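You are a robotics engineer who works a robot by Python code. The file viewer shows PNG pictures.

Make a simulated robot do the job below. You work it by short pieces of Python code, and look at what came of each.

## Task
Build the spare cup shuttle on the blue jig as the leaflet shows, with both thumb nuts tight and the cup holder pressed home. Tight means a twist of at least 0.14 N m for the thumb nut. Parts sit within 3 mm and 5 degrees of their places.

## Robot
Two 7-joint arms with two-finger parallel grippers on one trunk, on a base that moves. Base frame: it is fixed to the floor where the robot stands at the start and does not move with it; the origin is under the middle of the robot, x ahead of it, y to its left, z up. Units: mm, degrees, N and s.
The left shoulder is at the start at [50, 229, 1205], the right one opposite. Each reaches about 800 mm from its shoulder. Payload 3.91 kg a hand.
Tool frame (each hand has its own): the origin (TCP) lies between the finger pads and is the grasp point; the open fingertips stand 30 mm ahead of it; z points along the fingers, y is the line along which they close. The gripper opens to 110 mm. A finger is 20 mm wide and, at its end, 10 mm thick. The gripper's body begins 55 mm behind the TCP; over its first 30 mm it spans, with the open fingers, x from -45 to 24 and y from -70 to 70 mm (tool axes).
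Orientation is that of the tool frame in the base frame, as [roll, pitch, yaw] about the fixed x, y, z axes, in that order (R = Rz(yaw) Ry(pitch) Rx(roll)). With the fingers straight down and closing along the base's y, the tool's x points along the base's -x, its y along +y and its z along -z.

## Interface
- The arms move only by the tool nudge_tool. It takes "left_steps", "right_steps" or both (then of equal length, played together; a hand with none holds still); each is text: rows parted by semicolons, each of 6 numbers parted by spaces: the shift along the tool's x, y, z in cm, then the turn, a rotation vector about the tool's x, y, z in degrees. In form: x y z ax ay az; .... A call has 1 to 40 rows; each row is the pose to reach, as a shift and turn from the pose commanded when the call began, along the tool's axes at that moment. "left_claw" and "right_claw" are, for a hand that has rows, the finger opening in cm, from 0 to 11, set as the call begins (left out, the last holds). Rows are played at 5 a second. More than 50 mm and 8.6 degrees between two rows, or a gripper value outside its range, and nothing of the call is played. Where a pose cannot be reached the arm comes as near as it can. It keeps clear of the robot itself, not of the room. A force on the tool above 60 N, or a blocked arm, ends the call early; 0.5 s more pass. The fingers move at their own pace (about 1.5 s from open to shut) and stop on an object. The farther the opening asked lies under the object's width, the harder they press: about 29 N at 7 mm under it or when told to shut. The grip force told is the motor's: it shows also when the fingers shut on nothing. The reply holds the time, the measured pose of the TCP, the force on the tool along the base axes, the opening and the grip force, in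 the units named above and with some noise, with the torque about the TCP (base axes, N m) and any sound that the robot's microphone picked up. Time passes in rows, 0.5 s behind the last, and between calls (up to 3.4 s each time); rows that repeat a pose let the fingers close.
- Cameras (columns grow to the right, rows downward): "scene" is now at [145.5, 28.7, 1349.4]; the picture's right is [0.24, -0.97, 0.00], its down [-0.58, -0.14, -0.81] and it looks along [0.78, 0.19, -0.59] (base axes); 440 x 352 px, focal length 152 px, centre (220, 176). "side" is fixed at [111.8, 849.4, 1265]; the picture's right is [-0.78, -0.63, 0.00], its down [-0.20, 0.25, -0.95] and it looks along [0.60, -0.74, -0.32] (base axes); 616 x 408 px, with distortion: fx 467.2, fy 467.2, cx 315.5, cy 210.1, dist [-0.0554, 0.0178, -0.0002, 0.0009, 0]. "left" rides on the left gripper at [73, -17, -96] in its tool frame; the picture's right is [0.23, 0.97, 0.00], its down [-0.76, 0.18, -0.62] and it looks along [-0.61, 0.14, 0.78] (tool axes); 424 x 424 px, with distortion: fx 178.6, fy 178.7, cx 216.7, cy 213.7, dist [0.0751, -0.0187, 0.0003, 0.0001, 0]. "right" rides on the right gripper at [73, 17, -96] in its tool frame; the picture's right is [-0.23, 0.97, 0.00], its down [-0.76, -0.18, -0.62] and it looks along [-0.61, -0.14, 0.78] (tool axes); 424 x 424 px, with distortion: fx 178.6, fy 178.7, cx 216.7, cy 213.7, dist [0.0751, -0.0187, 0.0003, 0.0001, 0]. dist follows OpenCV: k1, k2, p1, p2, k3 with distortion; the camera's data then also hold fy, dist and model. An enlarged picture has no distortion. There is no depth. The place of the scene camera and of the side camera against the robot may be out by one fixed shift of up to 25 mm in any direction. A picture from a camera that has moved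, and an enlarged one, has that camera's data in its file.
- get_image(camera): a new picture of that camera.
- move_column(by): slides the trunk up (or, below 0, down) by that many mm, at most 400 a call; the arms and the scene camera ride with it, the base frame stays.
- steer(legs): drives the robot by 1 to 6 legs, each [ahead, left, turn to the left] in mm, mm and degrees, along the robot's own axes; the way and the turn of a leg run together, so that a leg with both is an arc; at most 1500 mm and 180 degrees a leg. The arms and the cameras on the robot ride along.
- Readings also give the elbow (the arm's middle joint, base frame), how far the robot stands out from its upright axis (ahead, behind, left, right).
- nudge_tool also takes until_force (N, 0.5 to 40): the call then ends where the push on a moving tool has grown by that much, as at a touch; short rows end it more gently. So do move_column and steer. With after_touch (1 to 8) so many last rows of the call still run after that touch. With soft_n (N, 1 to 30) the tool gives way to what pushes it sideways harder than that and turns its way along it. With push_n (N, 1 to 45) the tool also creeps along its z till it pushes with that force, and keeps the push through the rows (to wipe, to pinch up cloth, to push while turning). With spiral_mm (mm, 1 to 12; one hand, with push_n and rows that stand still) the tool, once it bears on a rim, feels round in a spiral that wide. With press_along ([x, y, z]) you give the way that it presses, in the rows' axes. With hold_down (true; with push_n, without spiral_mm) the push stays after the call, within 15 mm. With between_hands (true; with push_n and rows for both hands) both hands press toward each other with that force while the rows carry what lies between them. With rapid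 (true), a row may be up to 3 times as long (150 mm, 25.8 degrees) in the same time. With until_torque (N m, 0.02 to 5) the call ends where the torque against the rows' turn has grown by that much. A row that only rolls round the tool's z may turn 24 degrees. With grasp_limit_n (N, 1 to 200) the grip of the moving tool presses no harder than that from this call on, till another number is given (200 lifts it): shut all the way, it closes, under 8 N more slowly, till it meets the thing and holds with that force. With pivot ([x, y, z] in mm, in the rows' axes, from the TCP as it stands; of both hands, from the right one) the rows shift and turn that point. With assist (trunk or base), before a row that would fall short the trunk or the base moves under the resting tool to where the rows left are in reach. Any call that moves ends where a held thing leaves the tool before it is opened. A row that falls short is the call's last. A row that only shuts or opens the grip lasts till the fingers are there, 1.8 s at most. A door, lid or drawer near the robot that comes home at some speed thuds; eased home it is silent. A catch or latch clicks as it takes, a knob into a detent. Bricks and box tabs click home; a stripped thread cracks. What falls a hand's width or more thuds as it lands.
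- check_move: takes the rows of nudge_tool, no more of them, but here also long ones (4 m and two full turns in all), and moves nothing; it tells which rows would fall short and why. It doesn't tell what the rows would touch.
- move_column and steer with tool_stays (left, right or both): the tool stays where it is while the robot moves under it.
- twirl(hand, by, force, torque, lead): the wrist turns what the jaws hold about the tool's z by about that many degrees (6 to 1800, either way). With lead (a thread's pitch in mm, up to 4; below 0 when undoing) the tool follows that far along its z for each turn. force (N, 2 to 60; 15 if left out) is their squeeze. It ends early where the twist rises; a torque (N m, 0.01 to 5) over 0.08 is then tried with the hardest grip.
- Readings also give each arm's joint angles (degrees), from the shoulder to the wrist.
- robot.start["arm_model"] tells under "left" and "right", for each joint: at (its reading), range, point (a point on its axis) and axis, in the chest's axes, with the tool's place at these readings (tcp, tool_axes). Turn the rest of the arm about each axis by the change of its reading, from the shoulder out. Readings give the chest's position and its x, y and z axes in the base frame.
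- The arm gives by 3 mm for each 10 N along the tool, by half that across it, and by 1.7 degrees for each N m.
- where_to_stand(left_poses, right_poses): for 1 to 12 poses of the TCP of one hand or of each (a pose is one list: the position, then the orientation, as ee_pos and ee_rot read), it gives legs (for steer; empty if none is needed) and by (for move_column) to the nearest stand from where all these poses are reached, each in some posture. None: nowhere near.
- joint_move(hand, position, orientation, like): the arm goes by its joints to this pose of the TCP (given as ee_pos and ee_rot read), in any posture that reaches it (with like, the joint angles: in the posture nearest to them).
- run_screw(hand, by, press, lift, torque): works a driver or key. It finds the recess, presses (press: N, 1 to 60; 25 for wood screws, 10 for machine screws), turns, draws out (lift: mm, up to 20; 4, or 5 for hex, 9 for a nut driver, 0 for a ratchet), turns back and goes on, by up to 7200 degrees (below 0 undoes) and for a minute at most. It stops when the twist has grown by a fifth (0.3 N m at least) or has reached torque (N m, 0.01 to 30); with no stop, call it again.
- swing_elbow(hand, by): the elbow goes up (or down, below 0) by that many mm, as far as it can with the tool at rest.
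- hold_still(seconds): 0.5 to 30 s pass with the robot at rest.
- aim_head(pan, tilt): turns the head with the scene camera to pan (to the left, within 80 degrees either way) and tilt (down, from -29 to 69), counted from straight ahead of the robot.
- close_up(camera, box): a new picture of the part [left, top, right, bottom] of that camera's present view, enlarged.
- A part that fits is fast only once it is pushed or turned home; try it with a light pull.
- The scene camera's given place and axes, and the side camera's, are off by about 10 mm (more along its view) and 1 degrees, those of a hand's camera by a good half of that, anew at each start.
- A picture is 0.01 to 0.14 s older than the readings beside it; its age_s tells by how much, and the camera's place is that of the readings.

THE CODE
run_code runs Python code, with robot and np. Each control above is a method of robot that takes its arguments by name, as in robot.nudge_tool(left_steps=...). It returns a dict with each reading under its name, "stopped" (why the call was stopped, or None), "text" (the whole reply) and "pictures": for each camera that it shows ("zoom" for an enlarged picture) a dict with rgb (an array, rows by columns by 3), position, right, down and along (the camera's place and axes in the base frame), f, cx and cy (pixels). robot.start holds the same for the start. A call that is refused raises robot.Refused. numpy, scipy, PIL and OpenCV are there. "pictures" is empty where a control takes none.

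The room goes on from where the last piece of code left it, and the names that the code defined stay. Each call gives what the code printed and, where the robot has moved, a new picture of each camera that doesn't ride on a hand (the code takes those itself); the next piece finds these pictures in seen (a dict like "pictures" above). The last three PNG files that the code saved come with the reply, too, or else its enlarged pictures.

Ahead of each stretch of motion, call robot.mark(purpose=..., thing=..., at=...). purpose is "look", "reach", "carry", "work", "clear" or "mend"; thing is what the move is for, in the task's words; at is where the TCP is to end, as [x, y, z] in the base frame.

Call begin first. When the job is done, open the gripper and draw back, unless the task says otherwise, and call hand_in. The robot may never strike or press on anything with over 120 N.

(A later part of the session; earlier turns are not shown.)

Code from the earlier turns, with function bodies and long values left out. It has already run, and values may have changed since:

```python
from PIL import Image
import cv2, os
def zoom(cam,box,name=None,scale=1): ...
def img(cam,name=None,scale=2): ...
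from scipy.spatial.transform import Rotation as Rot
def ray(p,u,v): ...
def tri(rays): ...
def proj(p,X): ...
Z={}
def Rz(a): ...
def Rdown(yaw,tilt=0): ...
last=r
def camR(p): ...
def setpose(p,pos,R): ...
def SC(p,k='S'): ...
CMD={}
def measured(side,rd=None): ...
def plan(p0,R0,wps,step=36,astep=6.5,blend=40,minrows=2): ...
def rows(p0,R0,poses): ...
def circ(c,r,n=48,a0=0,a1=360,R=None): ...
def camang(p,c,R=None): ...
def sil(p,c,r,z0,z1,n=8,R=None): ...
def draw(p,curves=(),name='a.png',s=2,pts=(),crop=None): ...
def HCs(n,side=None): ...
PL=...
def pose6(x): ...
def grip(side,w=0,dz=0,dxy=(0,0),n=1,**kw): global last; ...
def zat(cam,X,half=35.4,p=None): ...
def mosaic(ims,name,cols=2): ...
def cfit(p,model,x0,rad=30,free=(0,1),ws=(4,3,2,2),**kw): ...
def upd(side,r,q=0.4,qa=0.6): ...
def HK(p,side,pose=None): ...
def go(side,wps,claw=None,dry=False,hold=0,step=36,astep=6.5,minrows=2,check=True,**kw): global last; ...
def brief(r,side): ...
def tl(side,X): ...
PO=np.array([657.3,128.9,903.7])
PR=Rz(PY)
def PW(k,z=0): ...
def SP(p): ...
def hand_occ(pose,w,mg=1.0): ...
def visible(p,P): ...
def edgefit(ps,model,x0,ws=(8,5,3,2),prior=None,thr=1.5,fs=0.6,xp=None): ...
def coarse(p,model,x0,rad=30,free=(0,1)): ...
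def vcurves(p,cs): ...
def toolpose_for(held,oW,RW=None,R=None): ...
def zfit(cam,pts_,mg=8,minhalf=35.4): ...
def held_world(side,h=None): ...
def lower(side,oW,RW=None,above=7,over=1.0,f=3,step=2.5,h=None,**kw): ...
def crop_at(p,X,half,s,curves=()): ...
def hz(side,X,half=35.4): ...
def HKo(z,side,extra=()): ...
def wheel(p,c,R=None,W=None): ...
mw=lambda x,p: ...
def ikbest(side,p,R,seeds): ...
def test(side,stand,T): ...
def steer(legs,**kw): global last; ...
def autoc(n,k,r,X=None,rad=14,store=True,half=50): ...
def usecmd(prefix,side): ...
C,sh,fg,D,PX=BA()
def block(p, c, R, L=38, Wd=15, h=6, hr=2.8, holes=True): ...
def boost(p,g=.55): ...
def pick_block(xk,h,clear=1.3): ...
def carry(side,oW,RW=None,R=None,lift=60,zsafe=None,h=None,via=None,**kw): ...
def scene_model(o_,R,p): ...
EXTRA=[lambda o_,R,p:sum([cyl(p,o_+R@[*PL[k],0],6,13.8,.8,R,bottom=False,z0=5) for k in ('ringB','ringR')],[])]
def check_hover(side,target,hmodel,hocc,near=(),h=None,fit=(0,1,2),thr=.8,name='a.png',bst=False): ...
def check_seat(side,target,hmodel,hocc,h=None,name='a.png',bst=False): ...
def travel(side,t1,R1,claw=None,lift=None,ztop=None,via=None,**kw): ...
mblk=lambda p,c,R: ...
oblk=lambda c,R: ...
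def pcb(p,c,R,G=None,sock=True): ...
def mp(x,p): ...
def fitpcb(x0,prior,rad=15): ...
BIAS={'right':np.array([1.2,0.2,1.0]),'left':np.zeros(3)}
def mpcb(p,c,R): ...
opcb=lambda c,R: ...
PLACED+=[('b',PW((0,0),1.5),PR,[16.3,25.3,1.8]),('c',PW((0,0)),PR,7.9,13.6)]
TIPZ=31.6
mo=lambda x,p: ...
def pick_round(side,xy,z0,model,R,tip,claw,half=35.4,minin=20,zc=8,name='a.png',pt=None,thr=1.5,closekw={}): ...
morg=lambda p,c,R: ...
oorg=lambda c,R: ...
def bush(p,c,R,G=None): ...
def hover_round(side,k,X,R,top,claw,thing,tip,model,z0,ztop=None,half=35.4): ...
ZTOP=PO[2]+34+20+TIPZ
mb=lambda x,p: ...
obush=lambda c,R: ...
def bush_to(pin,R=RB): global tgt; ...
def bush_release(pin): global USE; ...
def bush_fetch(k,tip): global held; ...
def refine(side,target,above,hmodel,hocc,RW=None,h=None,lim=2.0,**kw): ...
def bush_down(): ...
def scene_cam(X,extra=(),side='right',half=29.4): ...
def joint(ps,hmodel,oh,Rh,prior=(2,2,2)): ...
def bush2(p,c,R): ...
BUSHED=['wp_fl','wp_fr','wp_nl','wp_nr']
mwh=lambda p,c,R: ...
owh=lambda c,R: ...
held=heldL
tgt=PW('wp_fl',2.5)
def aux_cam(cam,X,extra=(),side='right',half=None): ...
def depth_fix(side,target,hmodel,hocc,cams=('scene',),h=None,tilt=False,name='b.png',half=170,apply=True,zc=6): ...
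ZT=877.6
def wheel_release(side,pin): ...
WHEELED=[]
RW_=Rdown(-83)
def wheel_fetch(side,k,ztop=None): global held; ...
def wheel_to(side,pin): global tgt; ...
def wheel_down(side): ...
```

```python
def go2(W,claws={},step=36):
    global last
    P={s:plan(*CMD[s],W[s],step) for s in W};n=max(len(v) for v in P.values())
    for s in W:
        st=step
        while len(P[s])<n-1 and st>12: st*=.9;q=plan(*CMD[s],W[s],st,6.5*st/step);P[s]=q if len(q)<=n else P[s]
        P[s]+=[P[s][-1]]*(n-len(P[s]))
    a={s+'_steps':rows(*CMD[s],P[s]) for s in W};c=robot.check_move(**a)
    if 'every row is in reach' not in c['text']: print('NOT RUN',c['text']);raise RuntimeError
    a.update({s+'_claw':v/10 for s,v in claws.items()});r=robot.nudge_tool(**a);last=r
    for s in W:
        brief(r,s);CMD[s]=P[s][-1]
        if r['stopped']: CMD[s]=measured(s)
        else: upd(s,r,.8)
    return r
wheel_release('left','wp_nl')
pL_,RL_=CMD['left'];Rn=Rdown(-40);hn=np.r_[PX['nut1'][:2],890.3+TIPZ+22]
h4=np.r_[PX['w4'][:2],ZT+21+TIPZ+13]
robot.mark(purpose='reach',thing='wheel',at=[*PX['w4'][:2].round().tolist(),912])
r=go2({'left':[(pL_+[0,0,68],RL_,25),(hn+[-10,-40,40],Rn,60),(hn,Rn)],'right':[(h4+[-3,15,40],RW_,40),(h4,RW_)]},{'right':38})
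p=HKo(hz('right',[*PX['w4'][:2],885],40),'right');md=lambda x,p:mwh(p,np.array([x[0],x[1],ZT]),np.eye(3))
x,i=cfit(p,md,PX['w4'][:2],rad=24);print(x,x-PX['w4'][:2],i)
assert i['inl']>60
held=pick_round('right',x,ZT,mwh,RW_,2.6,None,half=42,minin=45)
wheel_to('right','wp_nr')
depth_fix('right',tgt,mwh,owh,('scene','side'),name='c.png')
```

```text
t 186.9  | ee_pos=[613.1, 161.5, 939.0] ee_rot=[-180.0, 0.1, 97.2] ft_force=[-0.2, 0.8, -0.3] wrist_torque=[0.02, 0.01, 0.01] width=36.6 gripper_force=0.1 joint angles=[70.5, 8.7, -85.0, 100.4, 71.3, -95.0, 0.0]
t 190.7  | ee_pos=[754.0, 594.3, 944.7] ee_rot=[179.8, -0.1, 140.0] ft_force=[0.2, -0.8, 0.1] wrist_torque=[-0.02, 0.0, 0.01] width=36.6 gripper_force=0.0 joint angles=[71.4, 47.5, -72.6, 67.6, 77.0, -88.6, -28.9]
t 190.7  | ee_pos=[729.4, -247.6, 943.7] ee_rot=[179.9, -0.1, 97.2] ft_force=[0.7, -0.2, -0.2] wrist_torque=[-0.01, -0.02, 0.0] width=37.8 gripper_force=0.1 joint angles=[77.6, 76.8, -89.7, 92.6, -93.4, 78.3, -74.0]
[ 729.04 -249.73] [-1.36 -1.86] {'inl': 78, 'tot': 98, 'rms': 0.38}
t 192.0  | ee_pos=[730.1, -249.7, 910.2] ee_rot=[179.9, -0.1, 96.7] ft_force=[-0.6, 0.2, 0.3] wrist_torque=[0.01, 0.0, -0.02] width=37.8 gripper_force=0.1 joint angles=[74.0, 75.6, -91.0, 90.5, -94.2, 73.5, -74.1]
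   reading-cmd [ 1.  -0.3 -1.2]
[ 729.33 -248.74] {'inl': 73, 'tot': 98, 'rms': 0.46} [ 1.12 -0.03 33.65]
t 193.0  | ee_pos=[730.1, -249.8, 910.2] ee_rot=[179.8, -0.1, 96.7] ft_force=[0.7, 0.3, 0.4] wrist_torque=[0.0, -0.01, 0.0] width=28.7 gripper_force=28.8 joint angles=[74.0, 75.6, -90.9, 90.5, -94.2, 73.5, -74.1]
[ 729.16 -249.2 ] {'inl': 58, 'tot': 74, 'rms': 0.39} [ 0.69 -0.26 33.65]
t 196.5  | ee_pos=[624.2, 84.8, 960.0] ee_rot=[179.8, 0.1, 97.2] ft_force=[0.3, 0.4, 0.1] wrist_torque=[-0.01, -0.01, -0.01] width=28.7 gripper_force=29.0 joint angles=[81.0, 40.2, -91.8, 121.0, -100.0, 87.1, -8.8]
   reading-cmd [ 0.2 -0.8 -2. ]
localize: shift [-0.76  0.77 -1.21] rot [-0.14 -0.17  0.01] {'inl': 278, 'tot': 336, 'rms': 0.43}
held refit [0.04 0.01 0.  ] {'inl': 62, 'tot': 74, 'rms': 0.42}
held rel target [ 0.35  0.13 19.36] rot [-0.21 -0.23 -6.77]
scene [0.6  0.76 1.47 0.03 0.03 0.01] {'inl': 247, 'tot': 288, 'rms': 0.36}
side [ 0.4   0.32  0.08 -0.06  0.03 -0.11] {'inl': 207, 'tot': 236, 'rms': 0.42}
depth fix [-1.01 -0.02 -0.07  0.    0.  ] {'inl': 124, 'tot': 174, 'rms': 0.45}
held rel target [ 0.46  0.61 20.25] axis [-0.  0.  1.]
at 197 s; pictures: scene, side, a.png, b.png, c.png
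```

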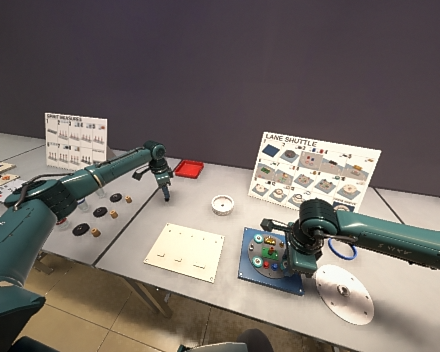

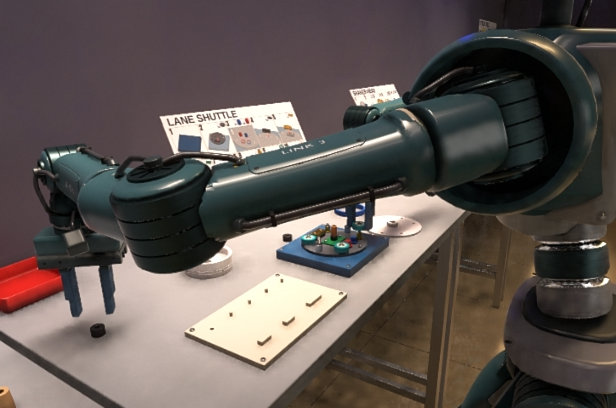

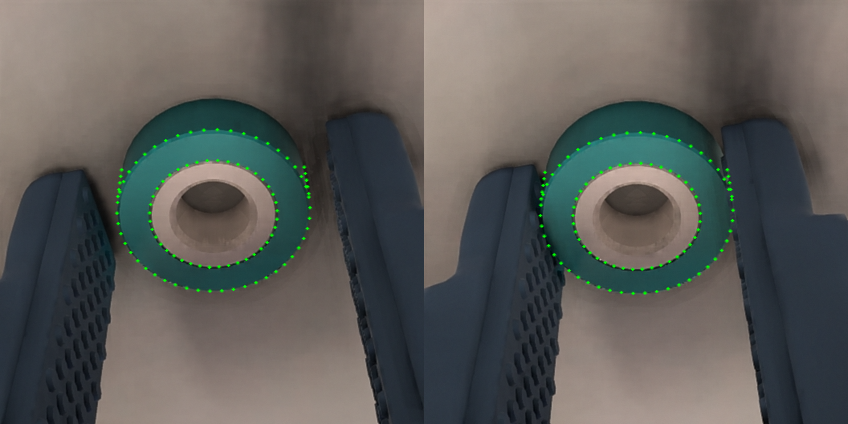

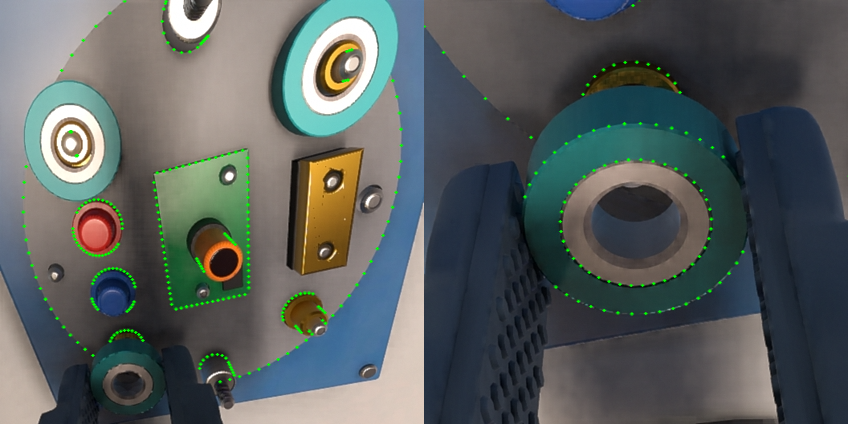

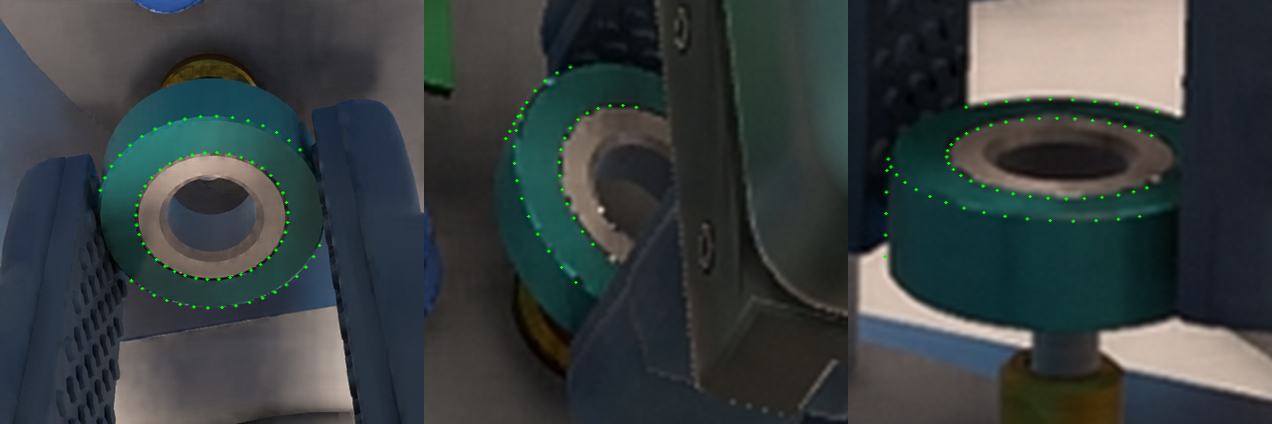

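```python
oh,Rh=wheel_down('right')
assert oh[2]-tgt[2]<1.3
os.replace('a.png','d.png')
wheel_release('right','wp_nr');wheel_fetch('right','w3');wheel_to('right','wp_fr')
depth_fix('right',tgt,mwh,owh,('scene','side'),name='c.png')
mosaic([np.array(Image.open('d.png')),np.array(Image.open('a.png'))],'a.png',1)
```

```text
t 198.9  | ee_pos=[622.7, 83.4, 941.1] ee_rot=[179.8, 0.1, 97.2] ft_force=[-0.2, -0.6, 0.1] wrist_torque=[0.0, -0.02, -0.03] width=28.7 gripper_force=29.4 joint angles=[78.8, 40.0, -93.4, 120.1, -102.9, 85.4, -9.1]
   reading-cmd [-0.1 -1.4  2.6]
localize: shift [0.53 0.42 0.37] rot [-0.02 -0.    0.07] {'inl': 217, 'tot': 264, 'rms': 0.4}
held rel target [0.53 0.1  0.27] rot [-0.2  -0.21 -6.68]
t 199.5  | ee_pos=[622.7, 83.4, 941.0] ee_rot=[179.8, 0.1, 97.2] ft_force=[0.3, -0.8, 0.6] wrist_torque=[0.03, 0.01, 0.02] width=36.5 gripper_force=0.2 joint angles=[78.8, 40.0, -93.4, 120.1, -102.9, 85.3, -9.1]
t 202.8  | ee_pos=[822.7, -220.1, 942.2] ee_rot=[-179.7, -0.3, 96.7] ft_force=[-0.1, 0.4, -0.2] wrist_torque=[-0.04, -0.01, 0.04] width=36.5 gripper_force=0.1 joint angles=[80.1, 58.3, -88.8, 68.6, -91.9, 81.6, -79.3]
   reading-cmd [-1.7 -2.  -0.8]
hover fit [ 823.31 -219.65] [-0.76 -1.3 ] {'inl': 82, 'tot': 98, 'rms': 0.39}
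t 204.1  | ee_pos=[823.3, -221.4, 912.6] ee_rot=[-179.7, -0.2, 96.7] ft_force=[-0.3, 0.4, 0.4] wrist_torque=[-0.02, 0.02, 0.0] width=36.5 gripper_force=0.0 joint angles=[76.8, 57.2, -89.2, 66.6, -92.2, 77.9, -80.0]
   reading-cmd [ 0.  -1.5  0.5]
[ 823.64 -219.42] {'inl': 77, 'tot': 98, 'rms': 0.32} [ 0.76  0.45 34.41]
t 204.9  | ee_pos=[823.3, -219.4, 911.8] ee_rot=[-179.9, 0.2, 96.7] ft_force=[0.7, -0.4, -0.8] wrist_torque=[-0.04, -0.03, -0.03] width=28.1 gripper_force=28.9 joint angles=[76.9, 57.0, -89.4, 66.7, -92.7, 77.8, -79.6]
[ 823.41 -219.97] {'inl': 57, 'tot': 72, 'rms': 0.34} [ 0.23 -0.3  34.41]
t 208.2  | ee_pos=[700.8, 96.3, 960.5] ee_rot=[-179.9, 0.2, 96.7] ft_force=[0.0, 0.4, -0.6] wrist_torque=[-0.03, -0.04, 0.02] width=28.1 gripper_force=28.8 joint angles=[81.9, 34.8, -90.8, 103.2, -97.7, 86.5, -20.9]
   reading-cmd [-0.6  1.7 -1.7]
localize: shift [-0.43  1.   -0.71] rot [-0.2  -0.15 -0.13] {'inl': 252, 'tot': 279, 'rms': 0.42}
held refit [ 0.02  0.   -0.  ] {'inl': 58, 'tot': 72, 'rms': 0.41}
held rel target [ 0.34  1.79 20.05] rot [-0.39 -0.18 -7.21]
scene [ 0.7   0.8   1.5  -0.    0.04 -0.02] {'inl': 271, 'tot': 311, 'rms': 0.39}
side [ 0.33  0.43  0.13 -0.08 -0.   -0.09] {'inl': 205, 'tot': 223, 'rms': 0.39}
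depth fix [-0.95 -0.01 -0.05  0.   -0.  ] {'inl': 136, 'tot': 166, 'rms': 0.38}
held rel target [ 0.44  2.25 20.88] axis [-0.    0.01  1.  ]
at 208 s; pictures: scene, side, b.png, c.png, a.png
```

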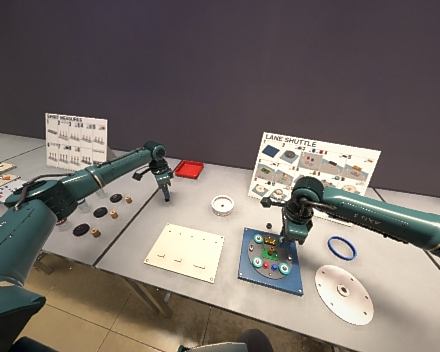

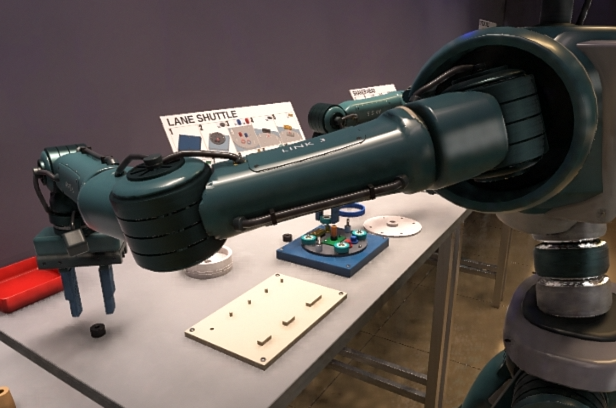

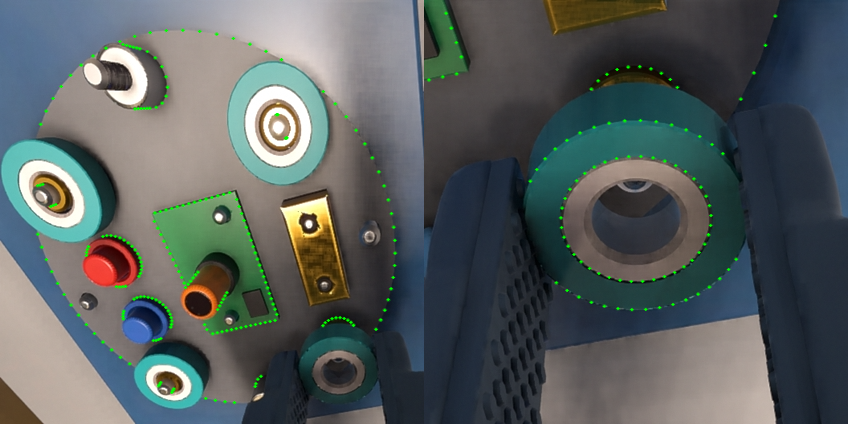

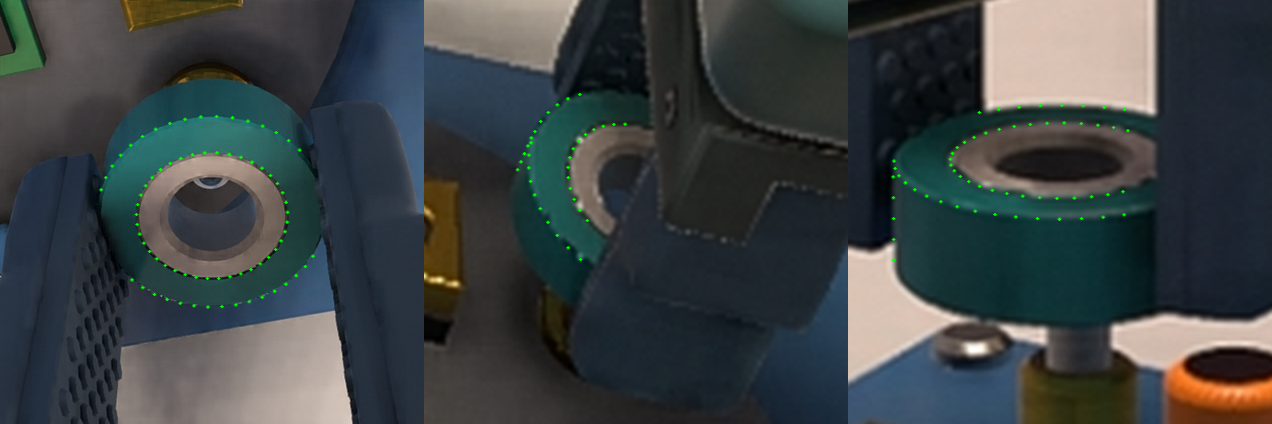

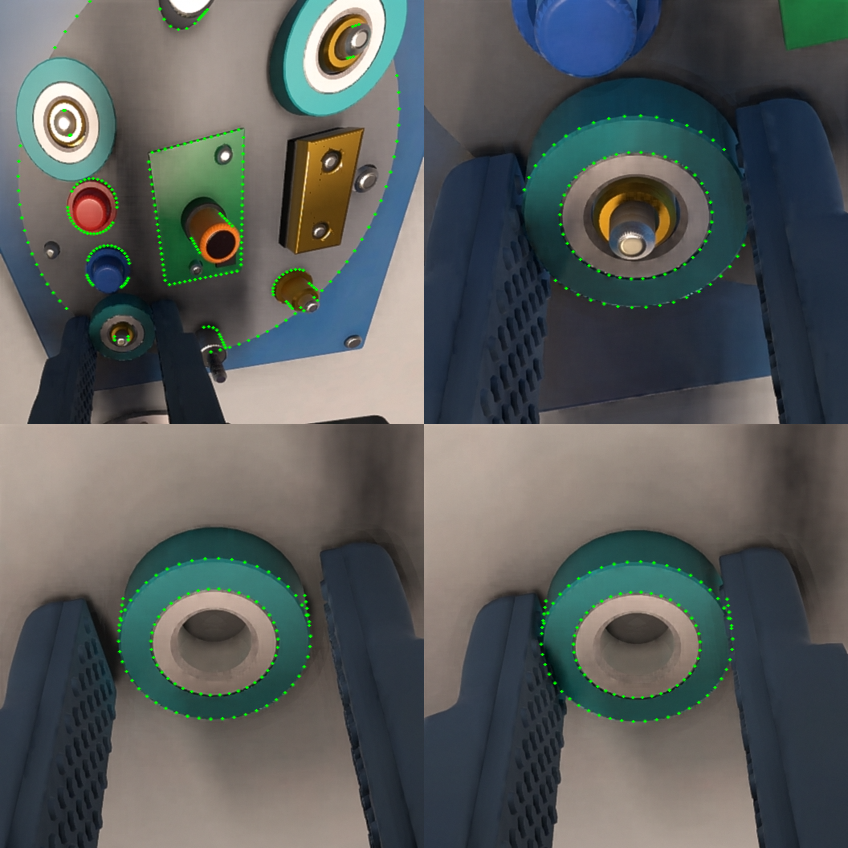

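```python
oh,Rh=wheel_down('right')
ct=np.mean([PX['tp%d'%i] for i in range(1,7)],0);print(ct,PX['topc'])
for i in range(1,7):
    d=PX['tp%d'%i]-ct;print(i,np.hypot(*d[:2]).round(2),np.degrees(np.arctan2(d[1],d[0])).round(2))
zs=zat('side',ct,34);zc=zfit('scene',circ(ct,72)[0],minhalf=29.4)
mosaic([draw(zs,[],None,2),draw(zc,[],None,2)],'b.png')
```

```text
t 210.4  | ee_pos=[700.5, 93.1, 940.1] ee_rot=[-179.9, 0.2, 96.7] ft_force=[-0.8, 0.0, -0.2] wrist_torque=[0.0, -0.02, -0.01] width=28.1 gripper_force=29.1 joint angles=[79.9, 35.1, -92.0, 102.6, -99.8, 84.5, -21.4]
   reading-cmd [ 0.  -1.8  1.5]
localize: shift [ 0.18 -0.39  0.84] rot [-0.04 -0.09  0.05] {'inl': 210, 'tot': 233, 'rms': 0.48}
held rel target [ 0.11 -0.77  0.53] rot [-0.4  -0.21 -7.15]
[639.14 -78.02 882.94] [639.16 -77.91 891.97]
1 55.14 142.12
2 59.45 97.03
3 55.04 52.16
4 55.11 -37.87
5 59.44 -82.92
6 55.09 -127.85
at 210 s; pictures: scene, side, a.png
```

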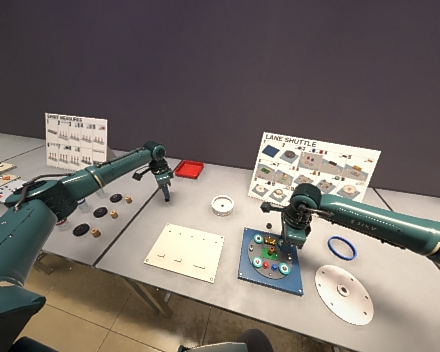

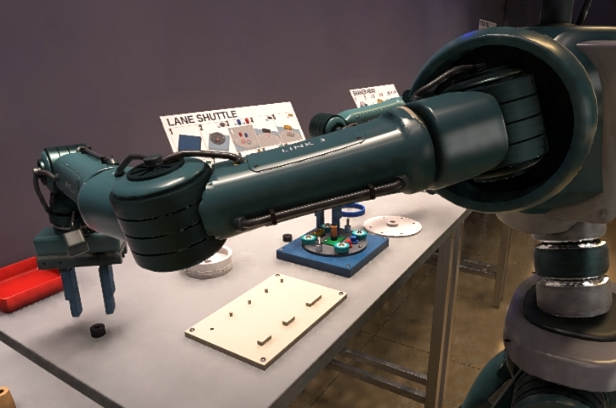

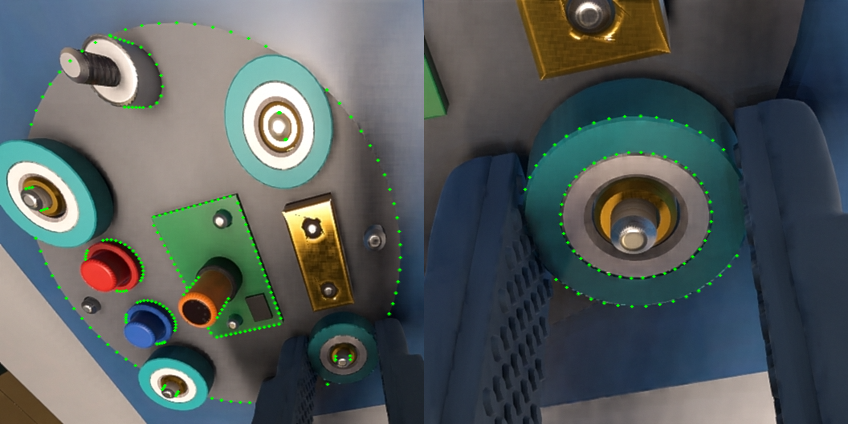

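```python
assert oh[2]-tgt[2]<1.3
JZ=PX['J_nl'][2]-PO[2];print(JZ)
JS={k:(PR.T@(PX[k]-PO)) for k in ['J_nr','J_nl','J_fr','J_fl']};print(JS)
def screw(p,c,R):
    a=camang(p,c,R);return [circ(c,2.88,24,R=R),circ(c-R[:,2]*1.55,3.95,12,a-70,a+70,R)]
qc=aux_cam('scene',PO,side='right');qs_=aux_cam('side',PO,side='right')
ims=[];JM={}
for k in JS:
    X=PO+PR@JS[k];ps_=[]
    ph=HK(img('right'),'right');ph['occ']=hand_occ(CMD['right'],28);uv=proj(ph,X)[0]
    if visible(ph,X[None])[0] and uv.min()>12 and uv.max()<412: ps_.append(('hand',HK(hz('right',X),'right')))
    z=zat('scene',X,29.4);ps_.append(('scene',setpose(z,qc['position'],camR(qc))))
    z=zat('side',X,34);ps_.append(('side',setpose(z,qs_['position'],camR(qs_))))
    for nm,p in ps_:
        md=lambda x,p:screw(p,X+[x[0],x[1],0],PR);x,i=cfit(p,md,[0,0],rad=8 if nm=='hand' else 2,ws=(3,2,2));print(k,nm,PR.T@np.r_[x,0],i);JM[k,nm]=x
        s=2 if nm=='hand' else 5;u,v=proj(p,X)[0]*s;im=draw(p,md(x,p),None,s);u,v=int(np.clip(u,100,im.shape[1]-100)),int(np.clip(v,100,im.shape[0]-100));ims.append(im[v-100:v+100,u-100:u+100])
mosaic(ims,'a.png',6)
```

```text
-4.281755050441689
{'J_nr': array([-76.37, -82.07,  -4.27]), 'J_nl': array([-76.41,  81.48,  -4.28]), 'J_fr': array([ 77.43, -81.87,  -4.27]), 'J_fl': array([77.5 , 81.63, -4.26])}
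scene [ 0.76  0.79  1.37 -0.01  0.04 -0.05] {'inl': 269, 'tot': 314, 'rms': 0.4}
side [ 0.29  0.45  0.12 -0.05  0.03 -0.11] {'inl': 200, 'tot': 221, 'rms': 0.39}
J_nr hand [-1.54 -0.64  0.  ] {'inl': 30, 'tot': 36, 'rms': 0.48}
J_nr scene [-0.9  0.   0. ] {'inl': 36, 'tot': 36, 'rms': 0.26}
J_nr side [-0.63  1.58  0.  ] {'inl': 20, 'tot': 36, 'rms': 0.52}
J_nl scene [-0.99 -0.26  0.  ] {'inl': 36, 'tot': 36, 'rms': 0.2}
J_nl side [ 0.5  -2.08  0.  ] {'inl': 28, 'tot': 36, 'rms': 0.41}
J_fr scene [-1.6   0.11  0.  ] {'inl': 6, 'tot': 36, 'rms': 0.44}
J_fr side [-0.28  0.53  0.  ] {'inl': 23, 'tot': 36, 'rms': 0.54}
J_fl scene [-1.6  -0.11  0.  ] {'inl': 36, 'tot': 36, 'rms': 0.28}
J_fl side [-0.53  0.31  0.  ] {'inl': 16, 'tot': 36, 'rms': 0.51}
at 210 s; pictures: a.png
```

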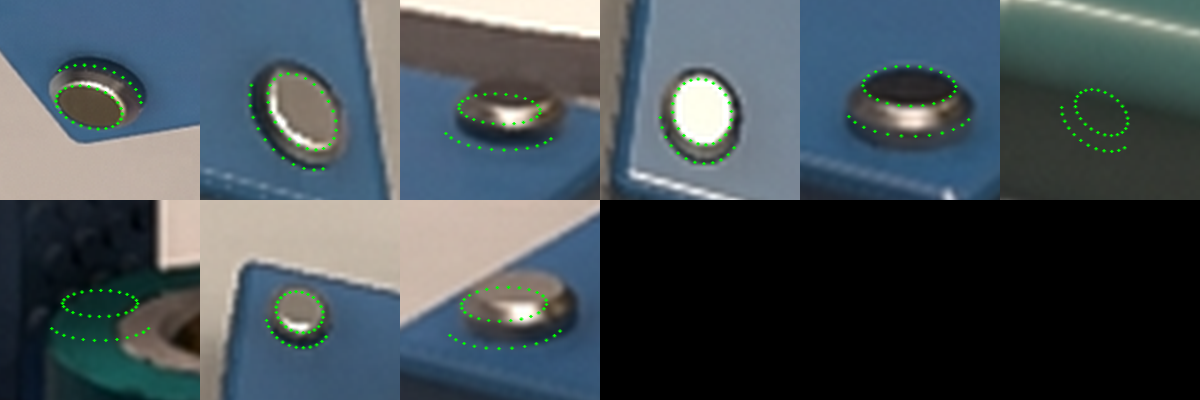

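```python
wheel_release('right','wp_fr')
TP=dict(R=68.65,t=5.1,hr=13.7,hh=9.,br=6.75,rh=3.3)
HOLES=['wp_nr','wp_nl','wp_fr','wp_fl','studR','studL']
def topplate(p,c,R,G=None,hub=True):
    G=G or TP;t=c+R[:,2]*G['t'];a=camang(p,c,R)
    cs=[circ(t,G['R'],90,R=R)]+[circ(t+R@[PL[k][0]*1.002,PL[k][1]*1.002,0],G['rh'],20,R=R) for k in HOLES]
    if hub: cs+=[circ(t+R[:,2]*G['hh'],G['br'],24,R=R),circ(t,G['hr'],14,a-70,a+70,R)]
    return cs
ct[2]=PX['tp1'][2]-5.1
ht=np.r_[ct[:2],892+TIPZ+18]
robot.mark(purpose='reach',thing='top plate',at=[*ct[:2].round().tolist(),916])
r=travel('right',ht,RW_,ztop=ZTOP)
z=zfit('right',circ(ct+[0,0,5],70)[0]);p=HKo(z,'right');p['occ']=p['occ']+[('c',ct,np.eye(3),12,13)]
def mt(x,p): return topplate(p,np.array(x[:3]),Rz(x[3]),dict(TP,R=x[4],hr=x[5],hh=x[6],br=x[7]))
x,i=cfit(p,mt,[*ct,7.05,68.65,13.7,9,6.75],rad=10,ws=(5,3,2,2),prior=[3,3,3,1,.5,1,1,1]);print(ct,x,i);xt=x
zb=hz('right',ct+[0,0,10]);pb=HKo(zb,'right')
mosaic([draw(p,vcurves(p,mt(x,p)),None,2),draw(pb,vcurves(pb,mt(x,pb)),None,2)],'a.png')
```

```text
t 211.0  | ee_pos=[700.5, 93.1, 940.0] ee_rot=[-179.9, 0.1, 97.4] ft_force=[-0.1, -0.1, 0.5] wrist_torque=[-0.01, 0.02, -0.01] width=37.3 gripper_force=0.0 joint angles=[79.9, 35.1, -92.0, 102.6, -99.8, 84.5, -22.0]
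t 213.2  | ee_pos=[640.3, -80.2, 940.4] ee_rot=[-180.0, -0.4, 97.3] ft_force=[0.7, -0.1, -0.3] wrist_torque=[0.01, 0.04, -0.02] width=37.3 gripper_force=0.1 joint angles=[77.4, 70.8, -92.2, 123.8, -101.2, 80.3, -36.2]
   reading-cmd [ 1.4 -2.3 -0.5]
[639.14 -78.02 877.85] [638.19 -78.39 878.26   6.92  68.75  13.97   8.91   6.86] {'inl': 189, 'tot': 192, 'rms': 0.34}
at 213 s; pictures: scene, side, a.png
```

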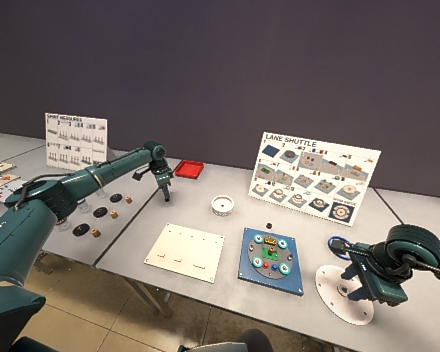

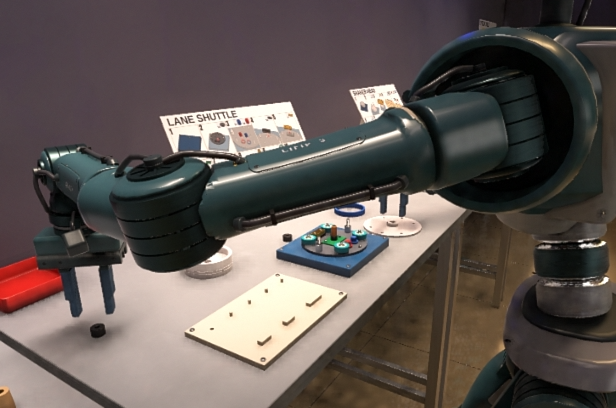

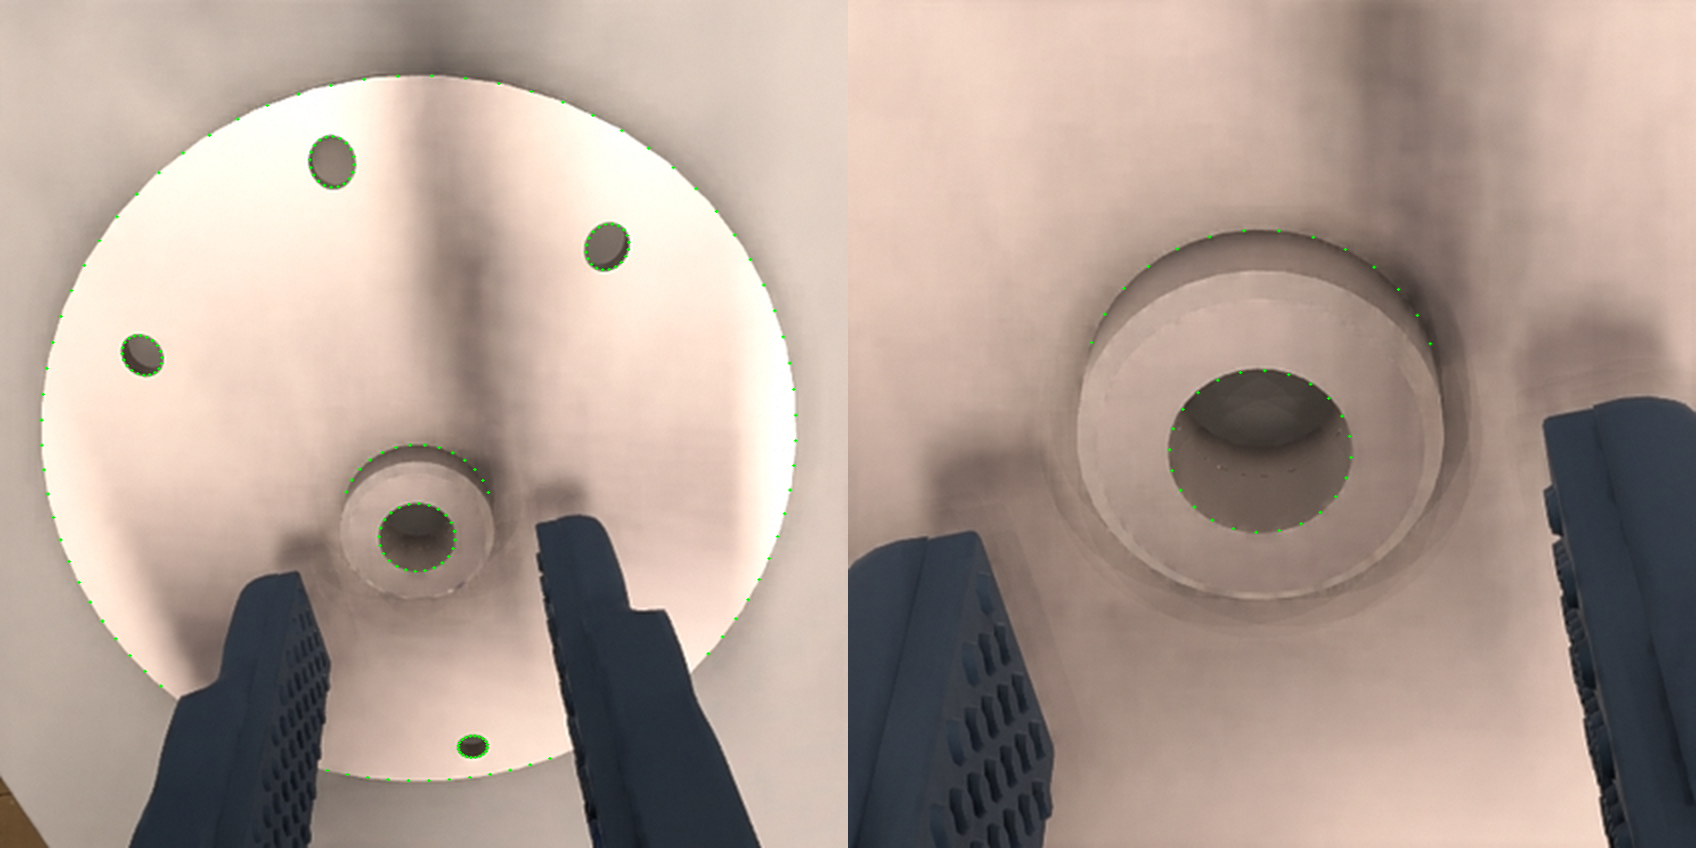

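```python
zs=zoom('side',[283,208,385,276],'b.png',2)
TP.update(R=68.75,hr=13.97,hh=8.9,br=6.86,rh=3.4)
g=np.r_[xt[:2],xt[2]+5.1+TIPZ+.7]
r=go('right',[(g+[0,0,12],RW_,6),(g,RW_)],step=15)
def mtop(p,c,R):
    if 'occ0' not in p: p['occ0']=p.get('occ',[])
    p['occ']=p['occ0']+[('c',c,R,12,13)];return topplate(p,c,R)
def fit_top(x0,prior,rad=10):
    z=zfit('right',circ(np.array(x0[:3])+[0,0,5],70)[0]);p=HKo(z,'right');md=lambda x,p:mtop(p,*pose6(x))
    x,i=cfit(p,md,x0,rad=rad,ws=(4,3,2,2),prior=prior);print(x,i,tl('right',x[:3]));return x,p
x,p=fit_top(np.r_[xt[:3],0,0,xt[3]],[3,3,3,.3,.3,1]);e=tl('right',x[:3])
assert abs(e[1])<2.5 and abs(e[0])<2.5
r=grip('right',0,dz=-max(0,e[2]-5.1-TIPZ-.7),dxy=(CMD['right'][1]@[e[0],e[1],0])[:2],n=3)
x,p=fit_top(x,[3,3,3,.5,.5,1]);c,R=pose6(x);held=dict(o=tl('right',c),R=CMD['right'][1].T@R)
draw(p,vcurves(p,mtop(p,c,R)),'a.png',2);
```

```text
t 214.1  | ee_pos=[637.8, -77.9, 916.6] ee_rot=[179.9, 0.2, 97.1] ft_force=[0.0, 0.8, 0.2] wrist_torque=[-0.01, 0.01, 0.0] width=37.3 gripper_force=0.0 joint angles=[74.3, 69.3, -93.8, 122.6, -104.9, 77.7, -34.9]
   reading-cmd [0.3 0.3 0.5]
[637.96 -79.59 878.16   0.15   0.01   6.87] {'inl': 187, 'tot': 192, 'rms': 0.23} [-1.23 -0.53 37.71]
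t 214.8  | ee_pos=[638.1, -78.0, 915.4] ee_rot=[179.8, 0.2, 97.1] ft_force=[0.5, 0.2, 3.1] wrist_torque=[0.01, 0.01, 0.0] width=27.0 gripper_force=29.1 joint angles=[74.3, 69.5, -93.8, 122.7, -105.0, 77.6, -35.1]
[637.84 -79.87 878.02   0.16   0.09   6.88] {'inl': 197, 'tot': 201, 'rms': 0.21} [-0.26 -0.14 37.54]
at 215 s; pictures: scene, side, b.png, a.png
```

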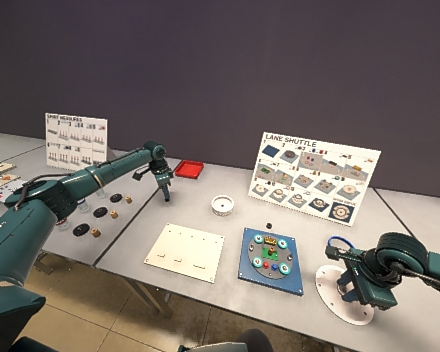

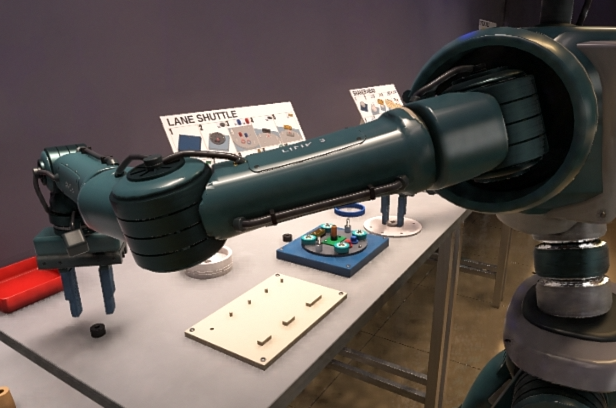

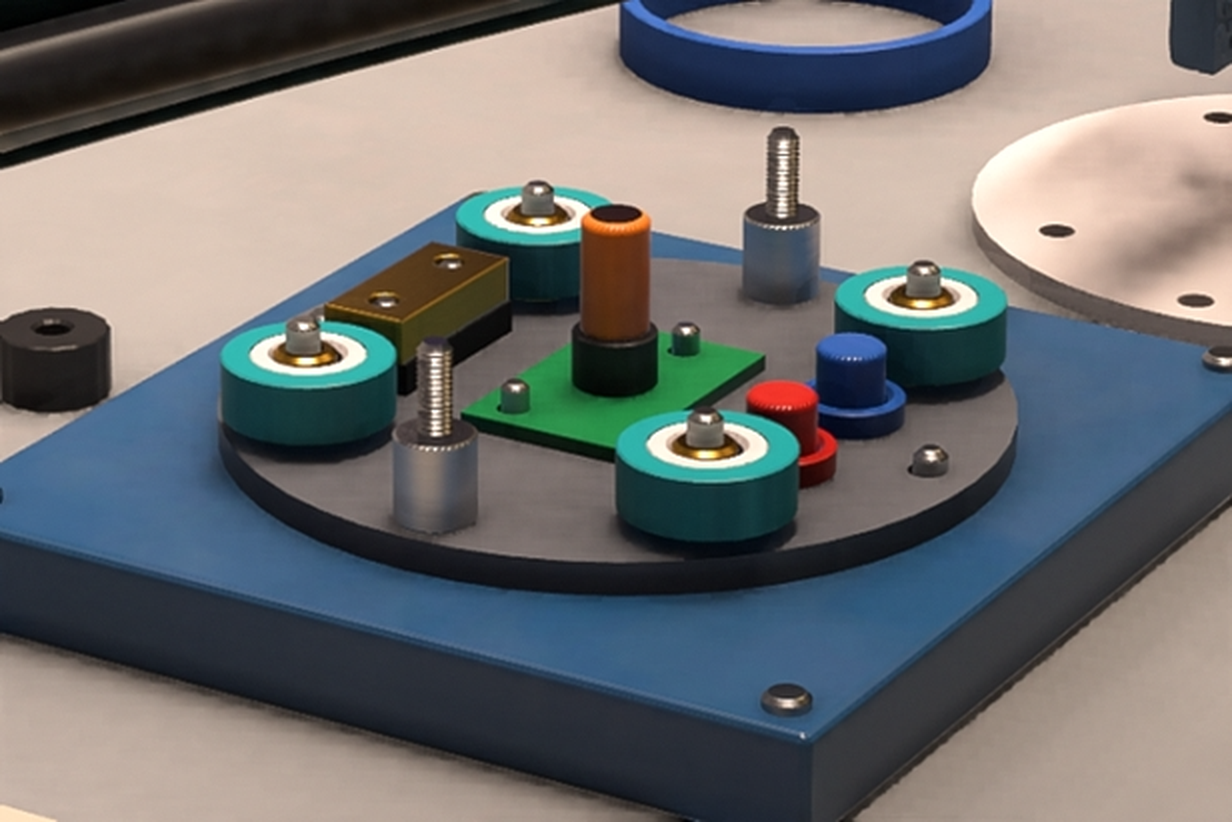

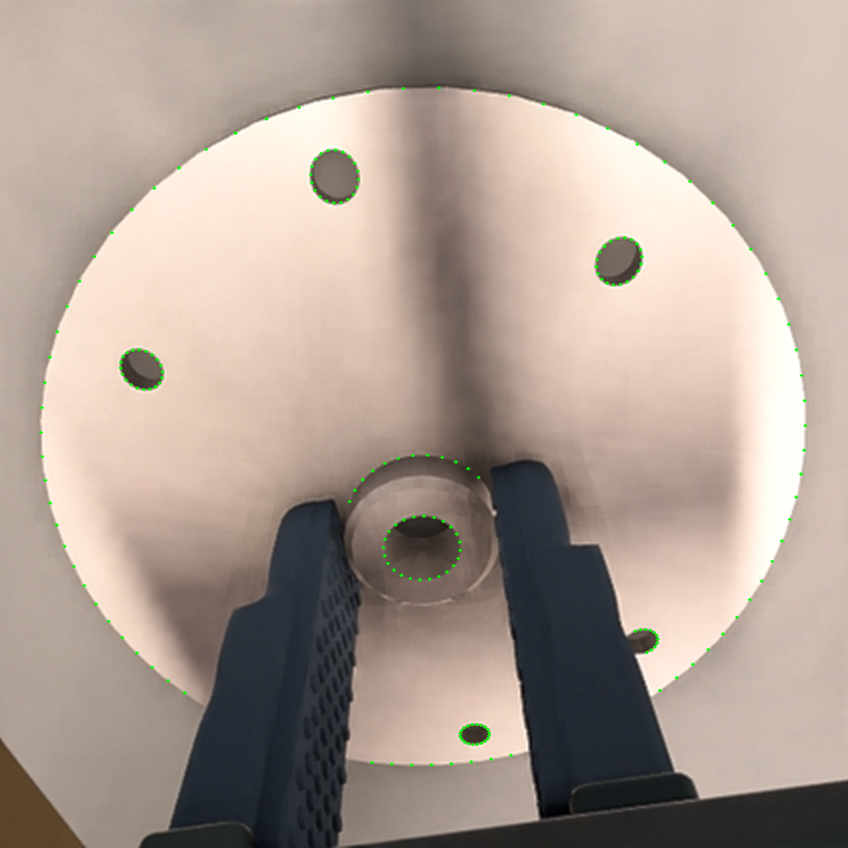

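```python
tgt=PW((0,0),14.7)
robot.mark(purpose='carry',thing='top plate',at=(tgt+[0,0,37.5]).round().tolist())
p0,R0=CMD['right'];t1,R1=toolpose_for(held,PW((0,0),38)+[.5,-.7,.8],PR)
r=go('right',[(np.r_[p0[:2],t1[2]+22],R0,40),(t1+[0,0,22],R1,16),(t1,R1)],step=28,hold=2)
oh,Rh=held_world('right')
x,p=fit_top(np.r_[oh,Rot.from_matrix(Rh).as_euler('xyz',degrees=True)],[1,1,1,1,1,1],rad=6);c,R=pose6(x);held=dict(o=tl('right',c),R=CMD['right'][1].T@R)
zs=zoom('side',[283,203,385,271],'b.png',2)
zh=hz('right',PW('studL',38));ph=HK(zh,'right')
mosaic([img('right')['rgb'],draw(ph,[circ(PW('studL',31),2,16)],None,1)],'a.png')
```

```text
t 217.9  | ee_pos=[658.0, 128.8, 979.1] ee_rot=[179.9, 0.2, 97.1] ft_force=[0.0, -0.3, -0.9] wrist_torque=[-0.02, 0.03, 0.0] width=27.4 gripper_force=29.4 joint angles=[83.2, 31.0, -90.0, 109.7, -96.8, 88.8, -11.2]
   reading-cmd [ 0.6  0.4 -0.1]
[658.13 128.46 942.47   0.06   0.     7.03] {'inl': 188, 'tot': 200, 'rms': 0.28} [-0.22 -0.18 37.49]
at 218 s; pictures: scene, side, b.png, a.png
```

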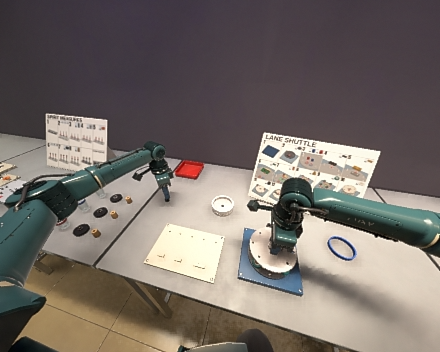

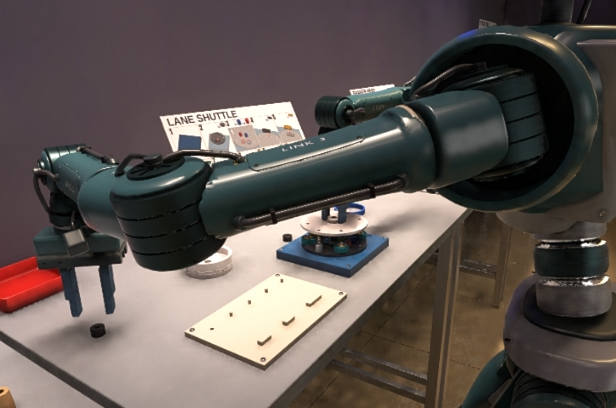

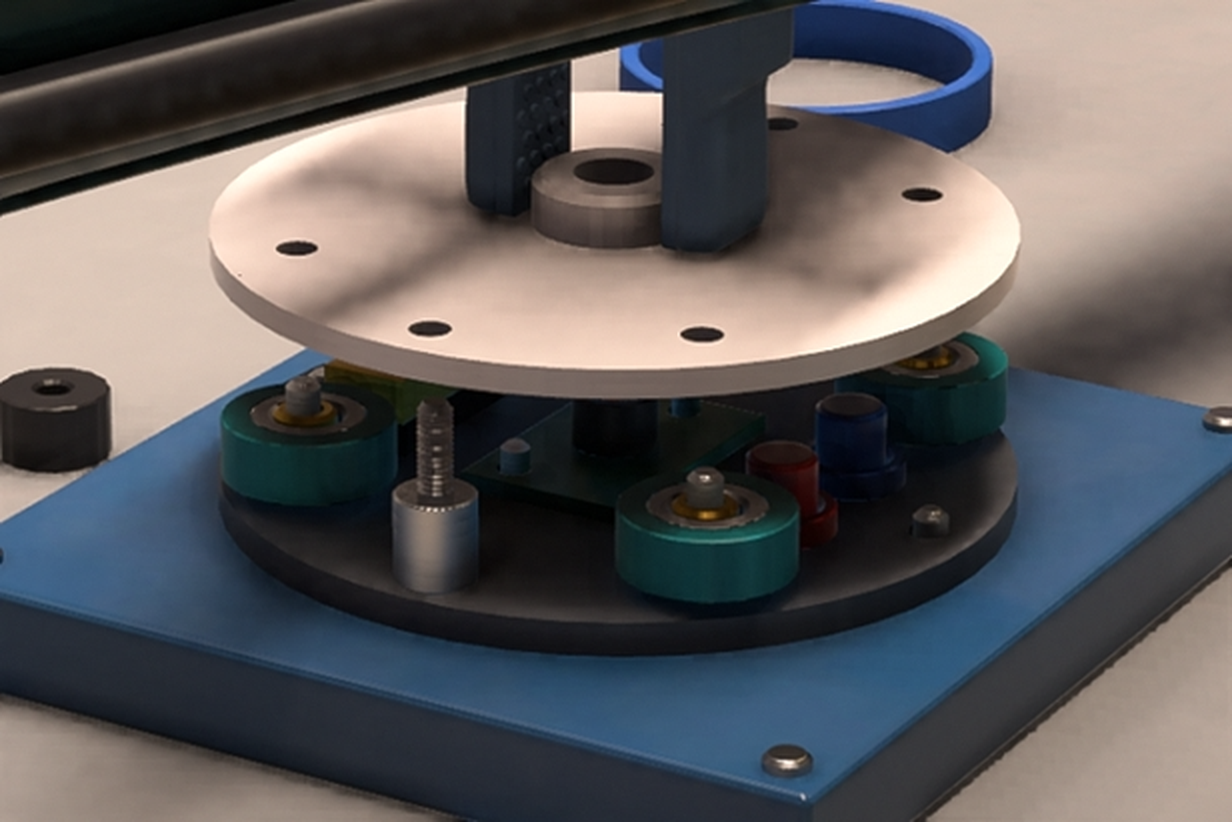

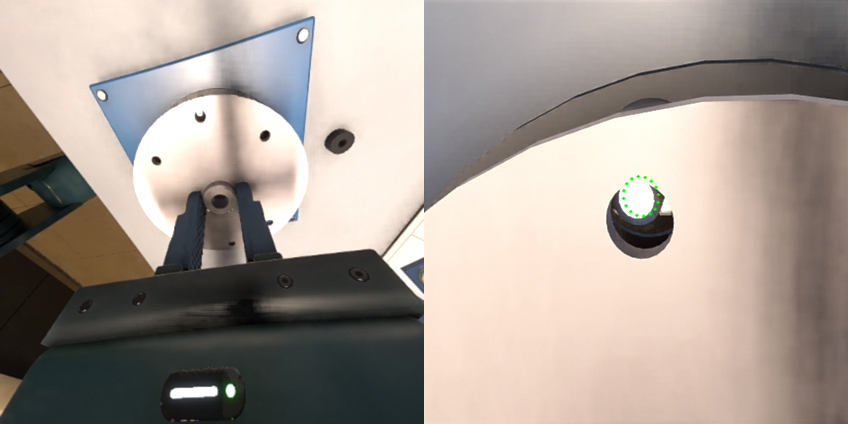

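```python
def top_align(name='a.png',zstud=31):
    oh,Rh=held_world('right');otop=[('c',oh,Rh,69.3,5.6),('c',oh,Rh,14.3,14.3)]
    q=aux_cam('side',PO+[0,0,25],otop,'right');q['occ']=hand_occ(CMD['right'],27,1)+[('c',oh,Rh,13,13)]
    zh=hz('right',PW('studL',31));tp,tR=CMD['right']
    # unknown: rigid correction of the whole hand (about the top plate's centre)
    def T(x):
        A=Rot.from_rotvec(np.radians(x[3:6])).as_matrix();return oh+x[:3],A
    p=HK(zh,'right')
    def md(x,pp):
        o2,A=T(x)
        if pp is q: return topplate(q,o2,A@Rh)
        inv=lambda cs:[((P-o2)@A+oh,Tn@A) for P,Tn in cs]
        a=camang(pp,PO);return inv([circ(PW('studL',31.0),1.95,20,a+95,a+265),circ(PO,68.65,20,a-12,a+12)])
    x,i=edgefit([q],md,np.zeros(6),ws=(8,5,3,2),prior=[2,2,2,.3,.3,.5]);print('side only',x.round(2),i)
    x,i=edgefit([q,p],md,x,ws=(6,4,2,2),prior=[2,2,2,.3,.3,.5],xp=np.zeros(6));print('joint',x.round(2),i)
    o2,A=T(x);mosaic([draw(q,vcurves(q,md(x,q)),None,2),draw(p,md(x,p),None,4,crop=(548,448,1148,1248))],name)
    CMD['right']=(o2+A@(tp-oh),A@tR);oh,Rh=held_world('right')
    print('held rel target',PR.T@(oh-tgt),Rot.from_matrix(PR.T@Rh).as_euler('xyz',degrees=True))
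top_align()
```

```text
side [ 0.02  1.03  0.62 -0.13 -0.08  0.04] {'inl': 174, 'tot': 203, 'rms': 0.41}
side only [ 1.53 -1.66 -1.66  0.08  0.1  -0.15] {'inl': 172, 'tot': 174, 'rms': 0.17}
joint [ 1.21 -1.22 -1.46  0.1   0.11 -0.16] {'inl': 181, 'tot': 216, 'rms': 0.21}
held rel target [ 1.83 -1.9  22.61] [ 0.17  0.1  -0.13]
at 218 s; pictures: none, as the robot has not moved
```

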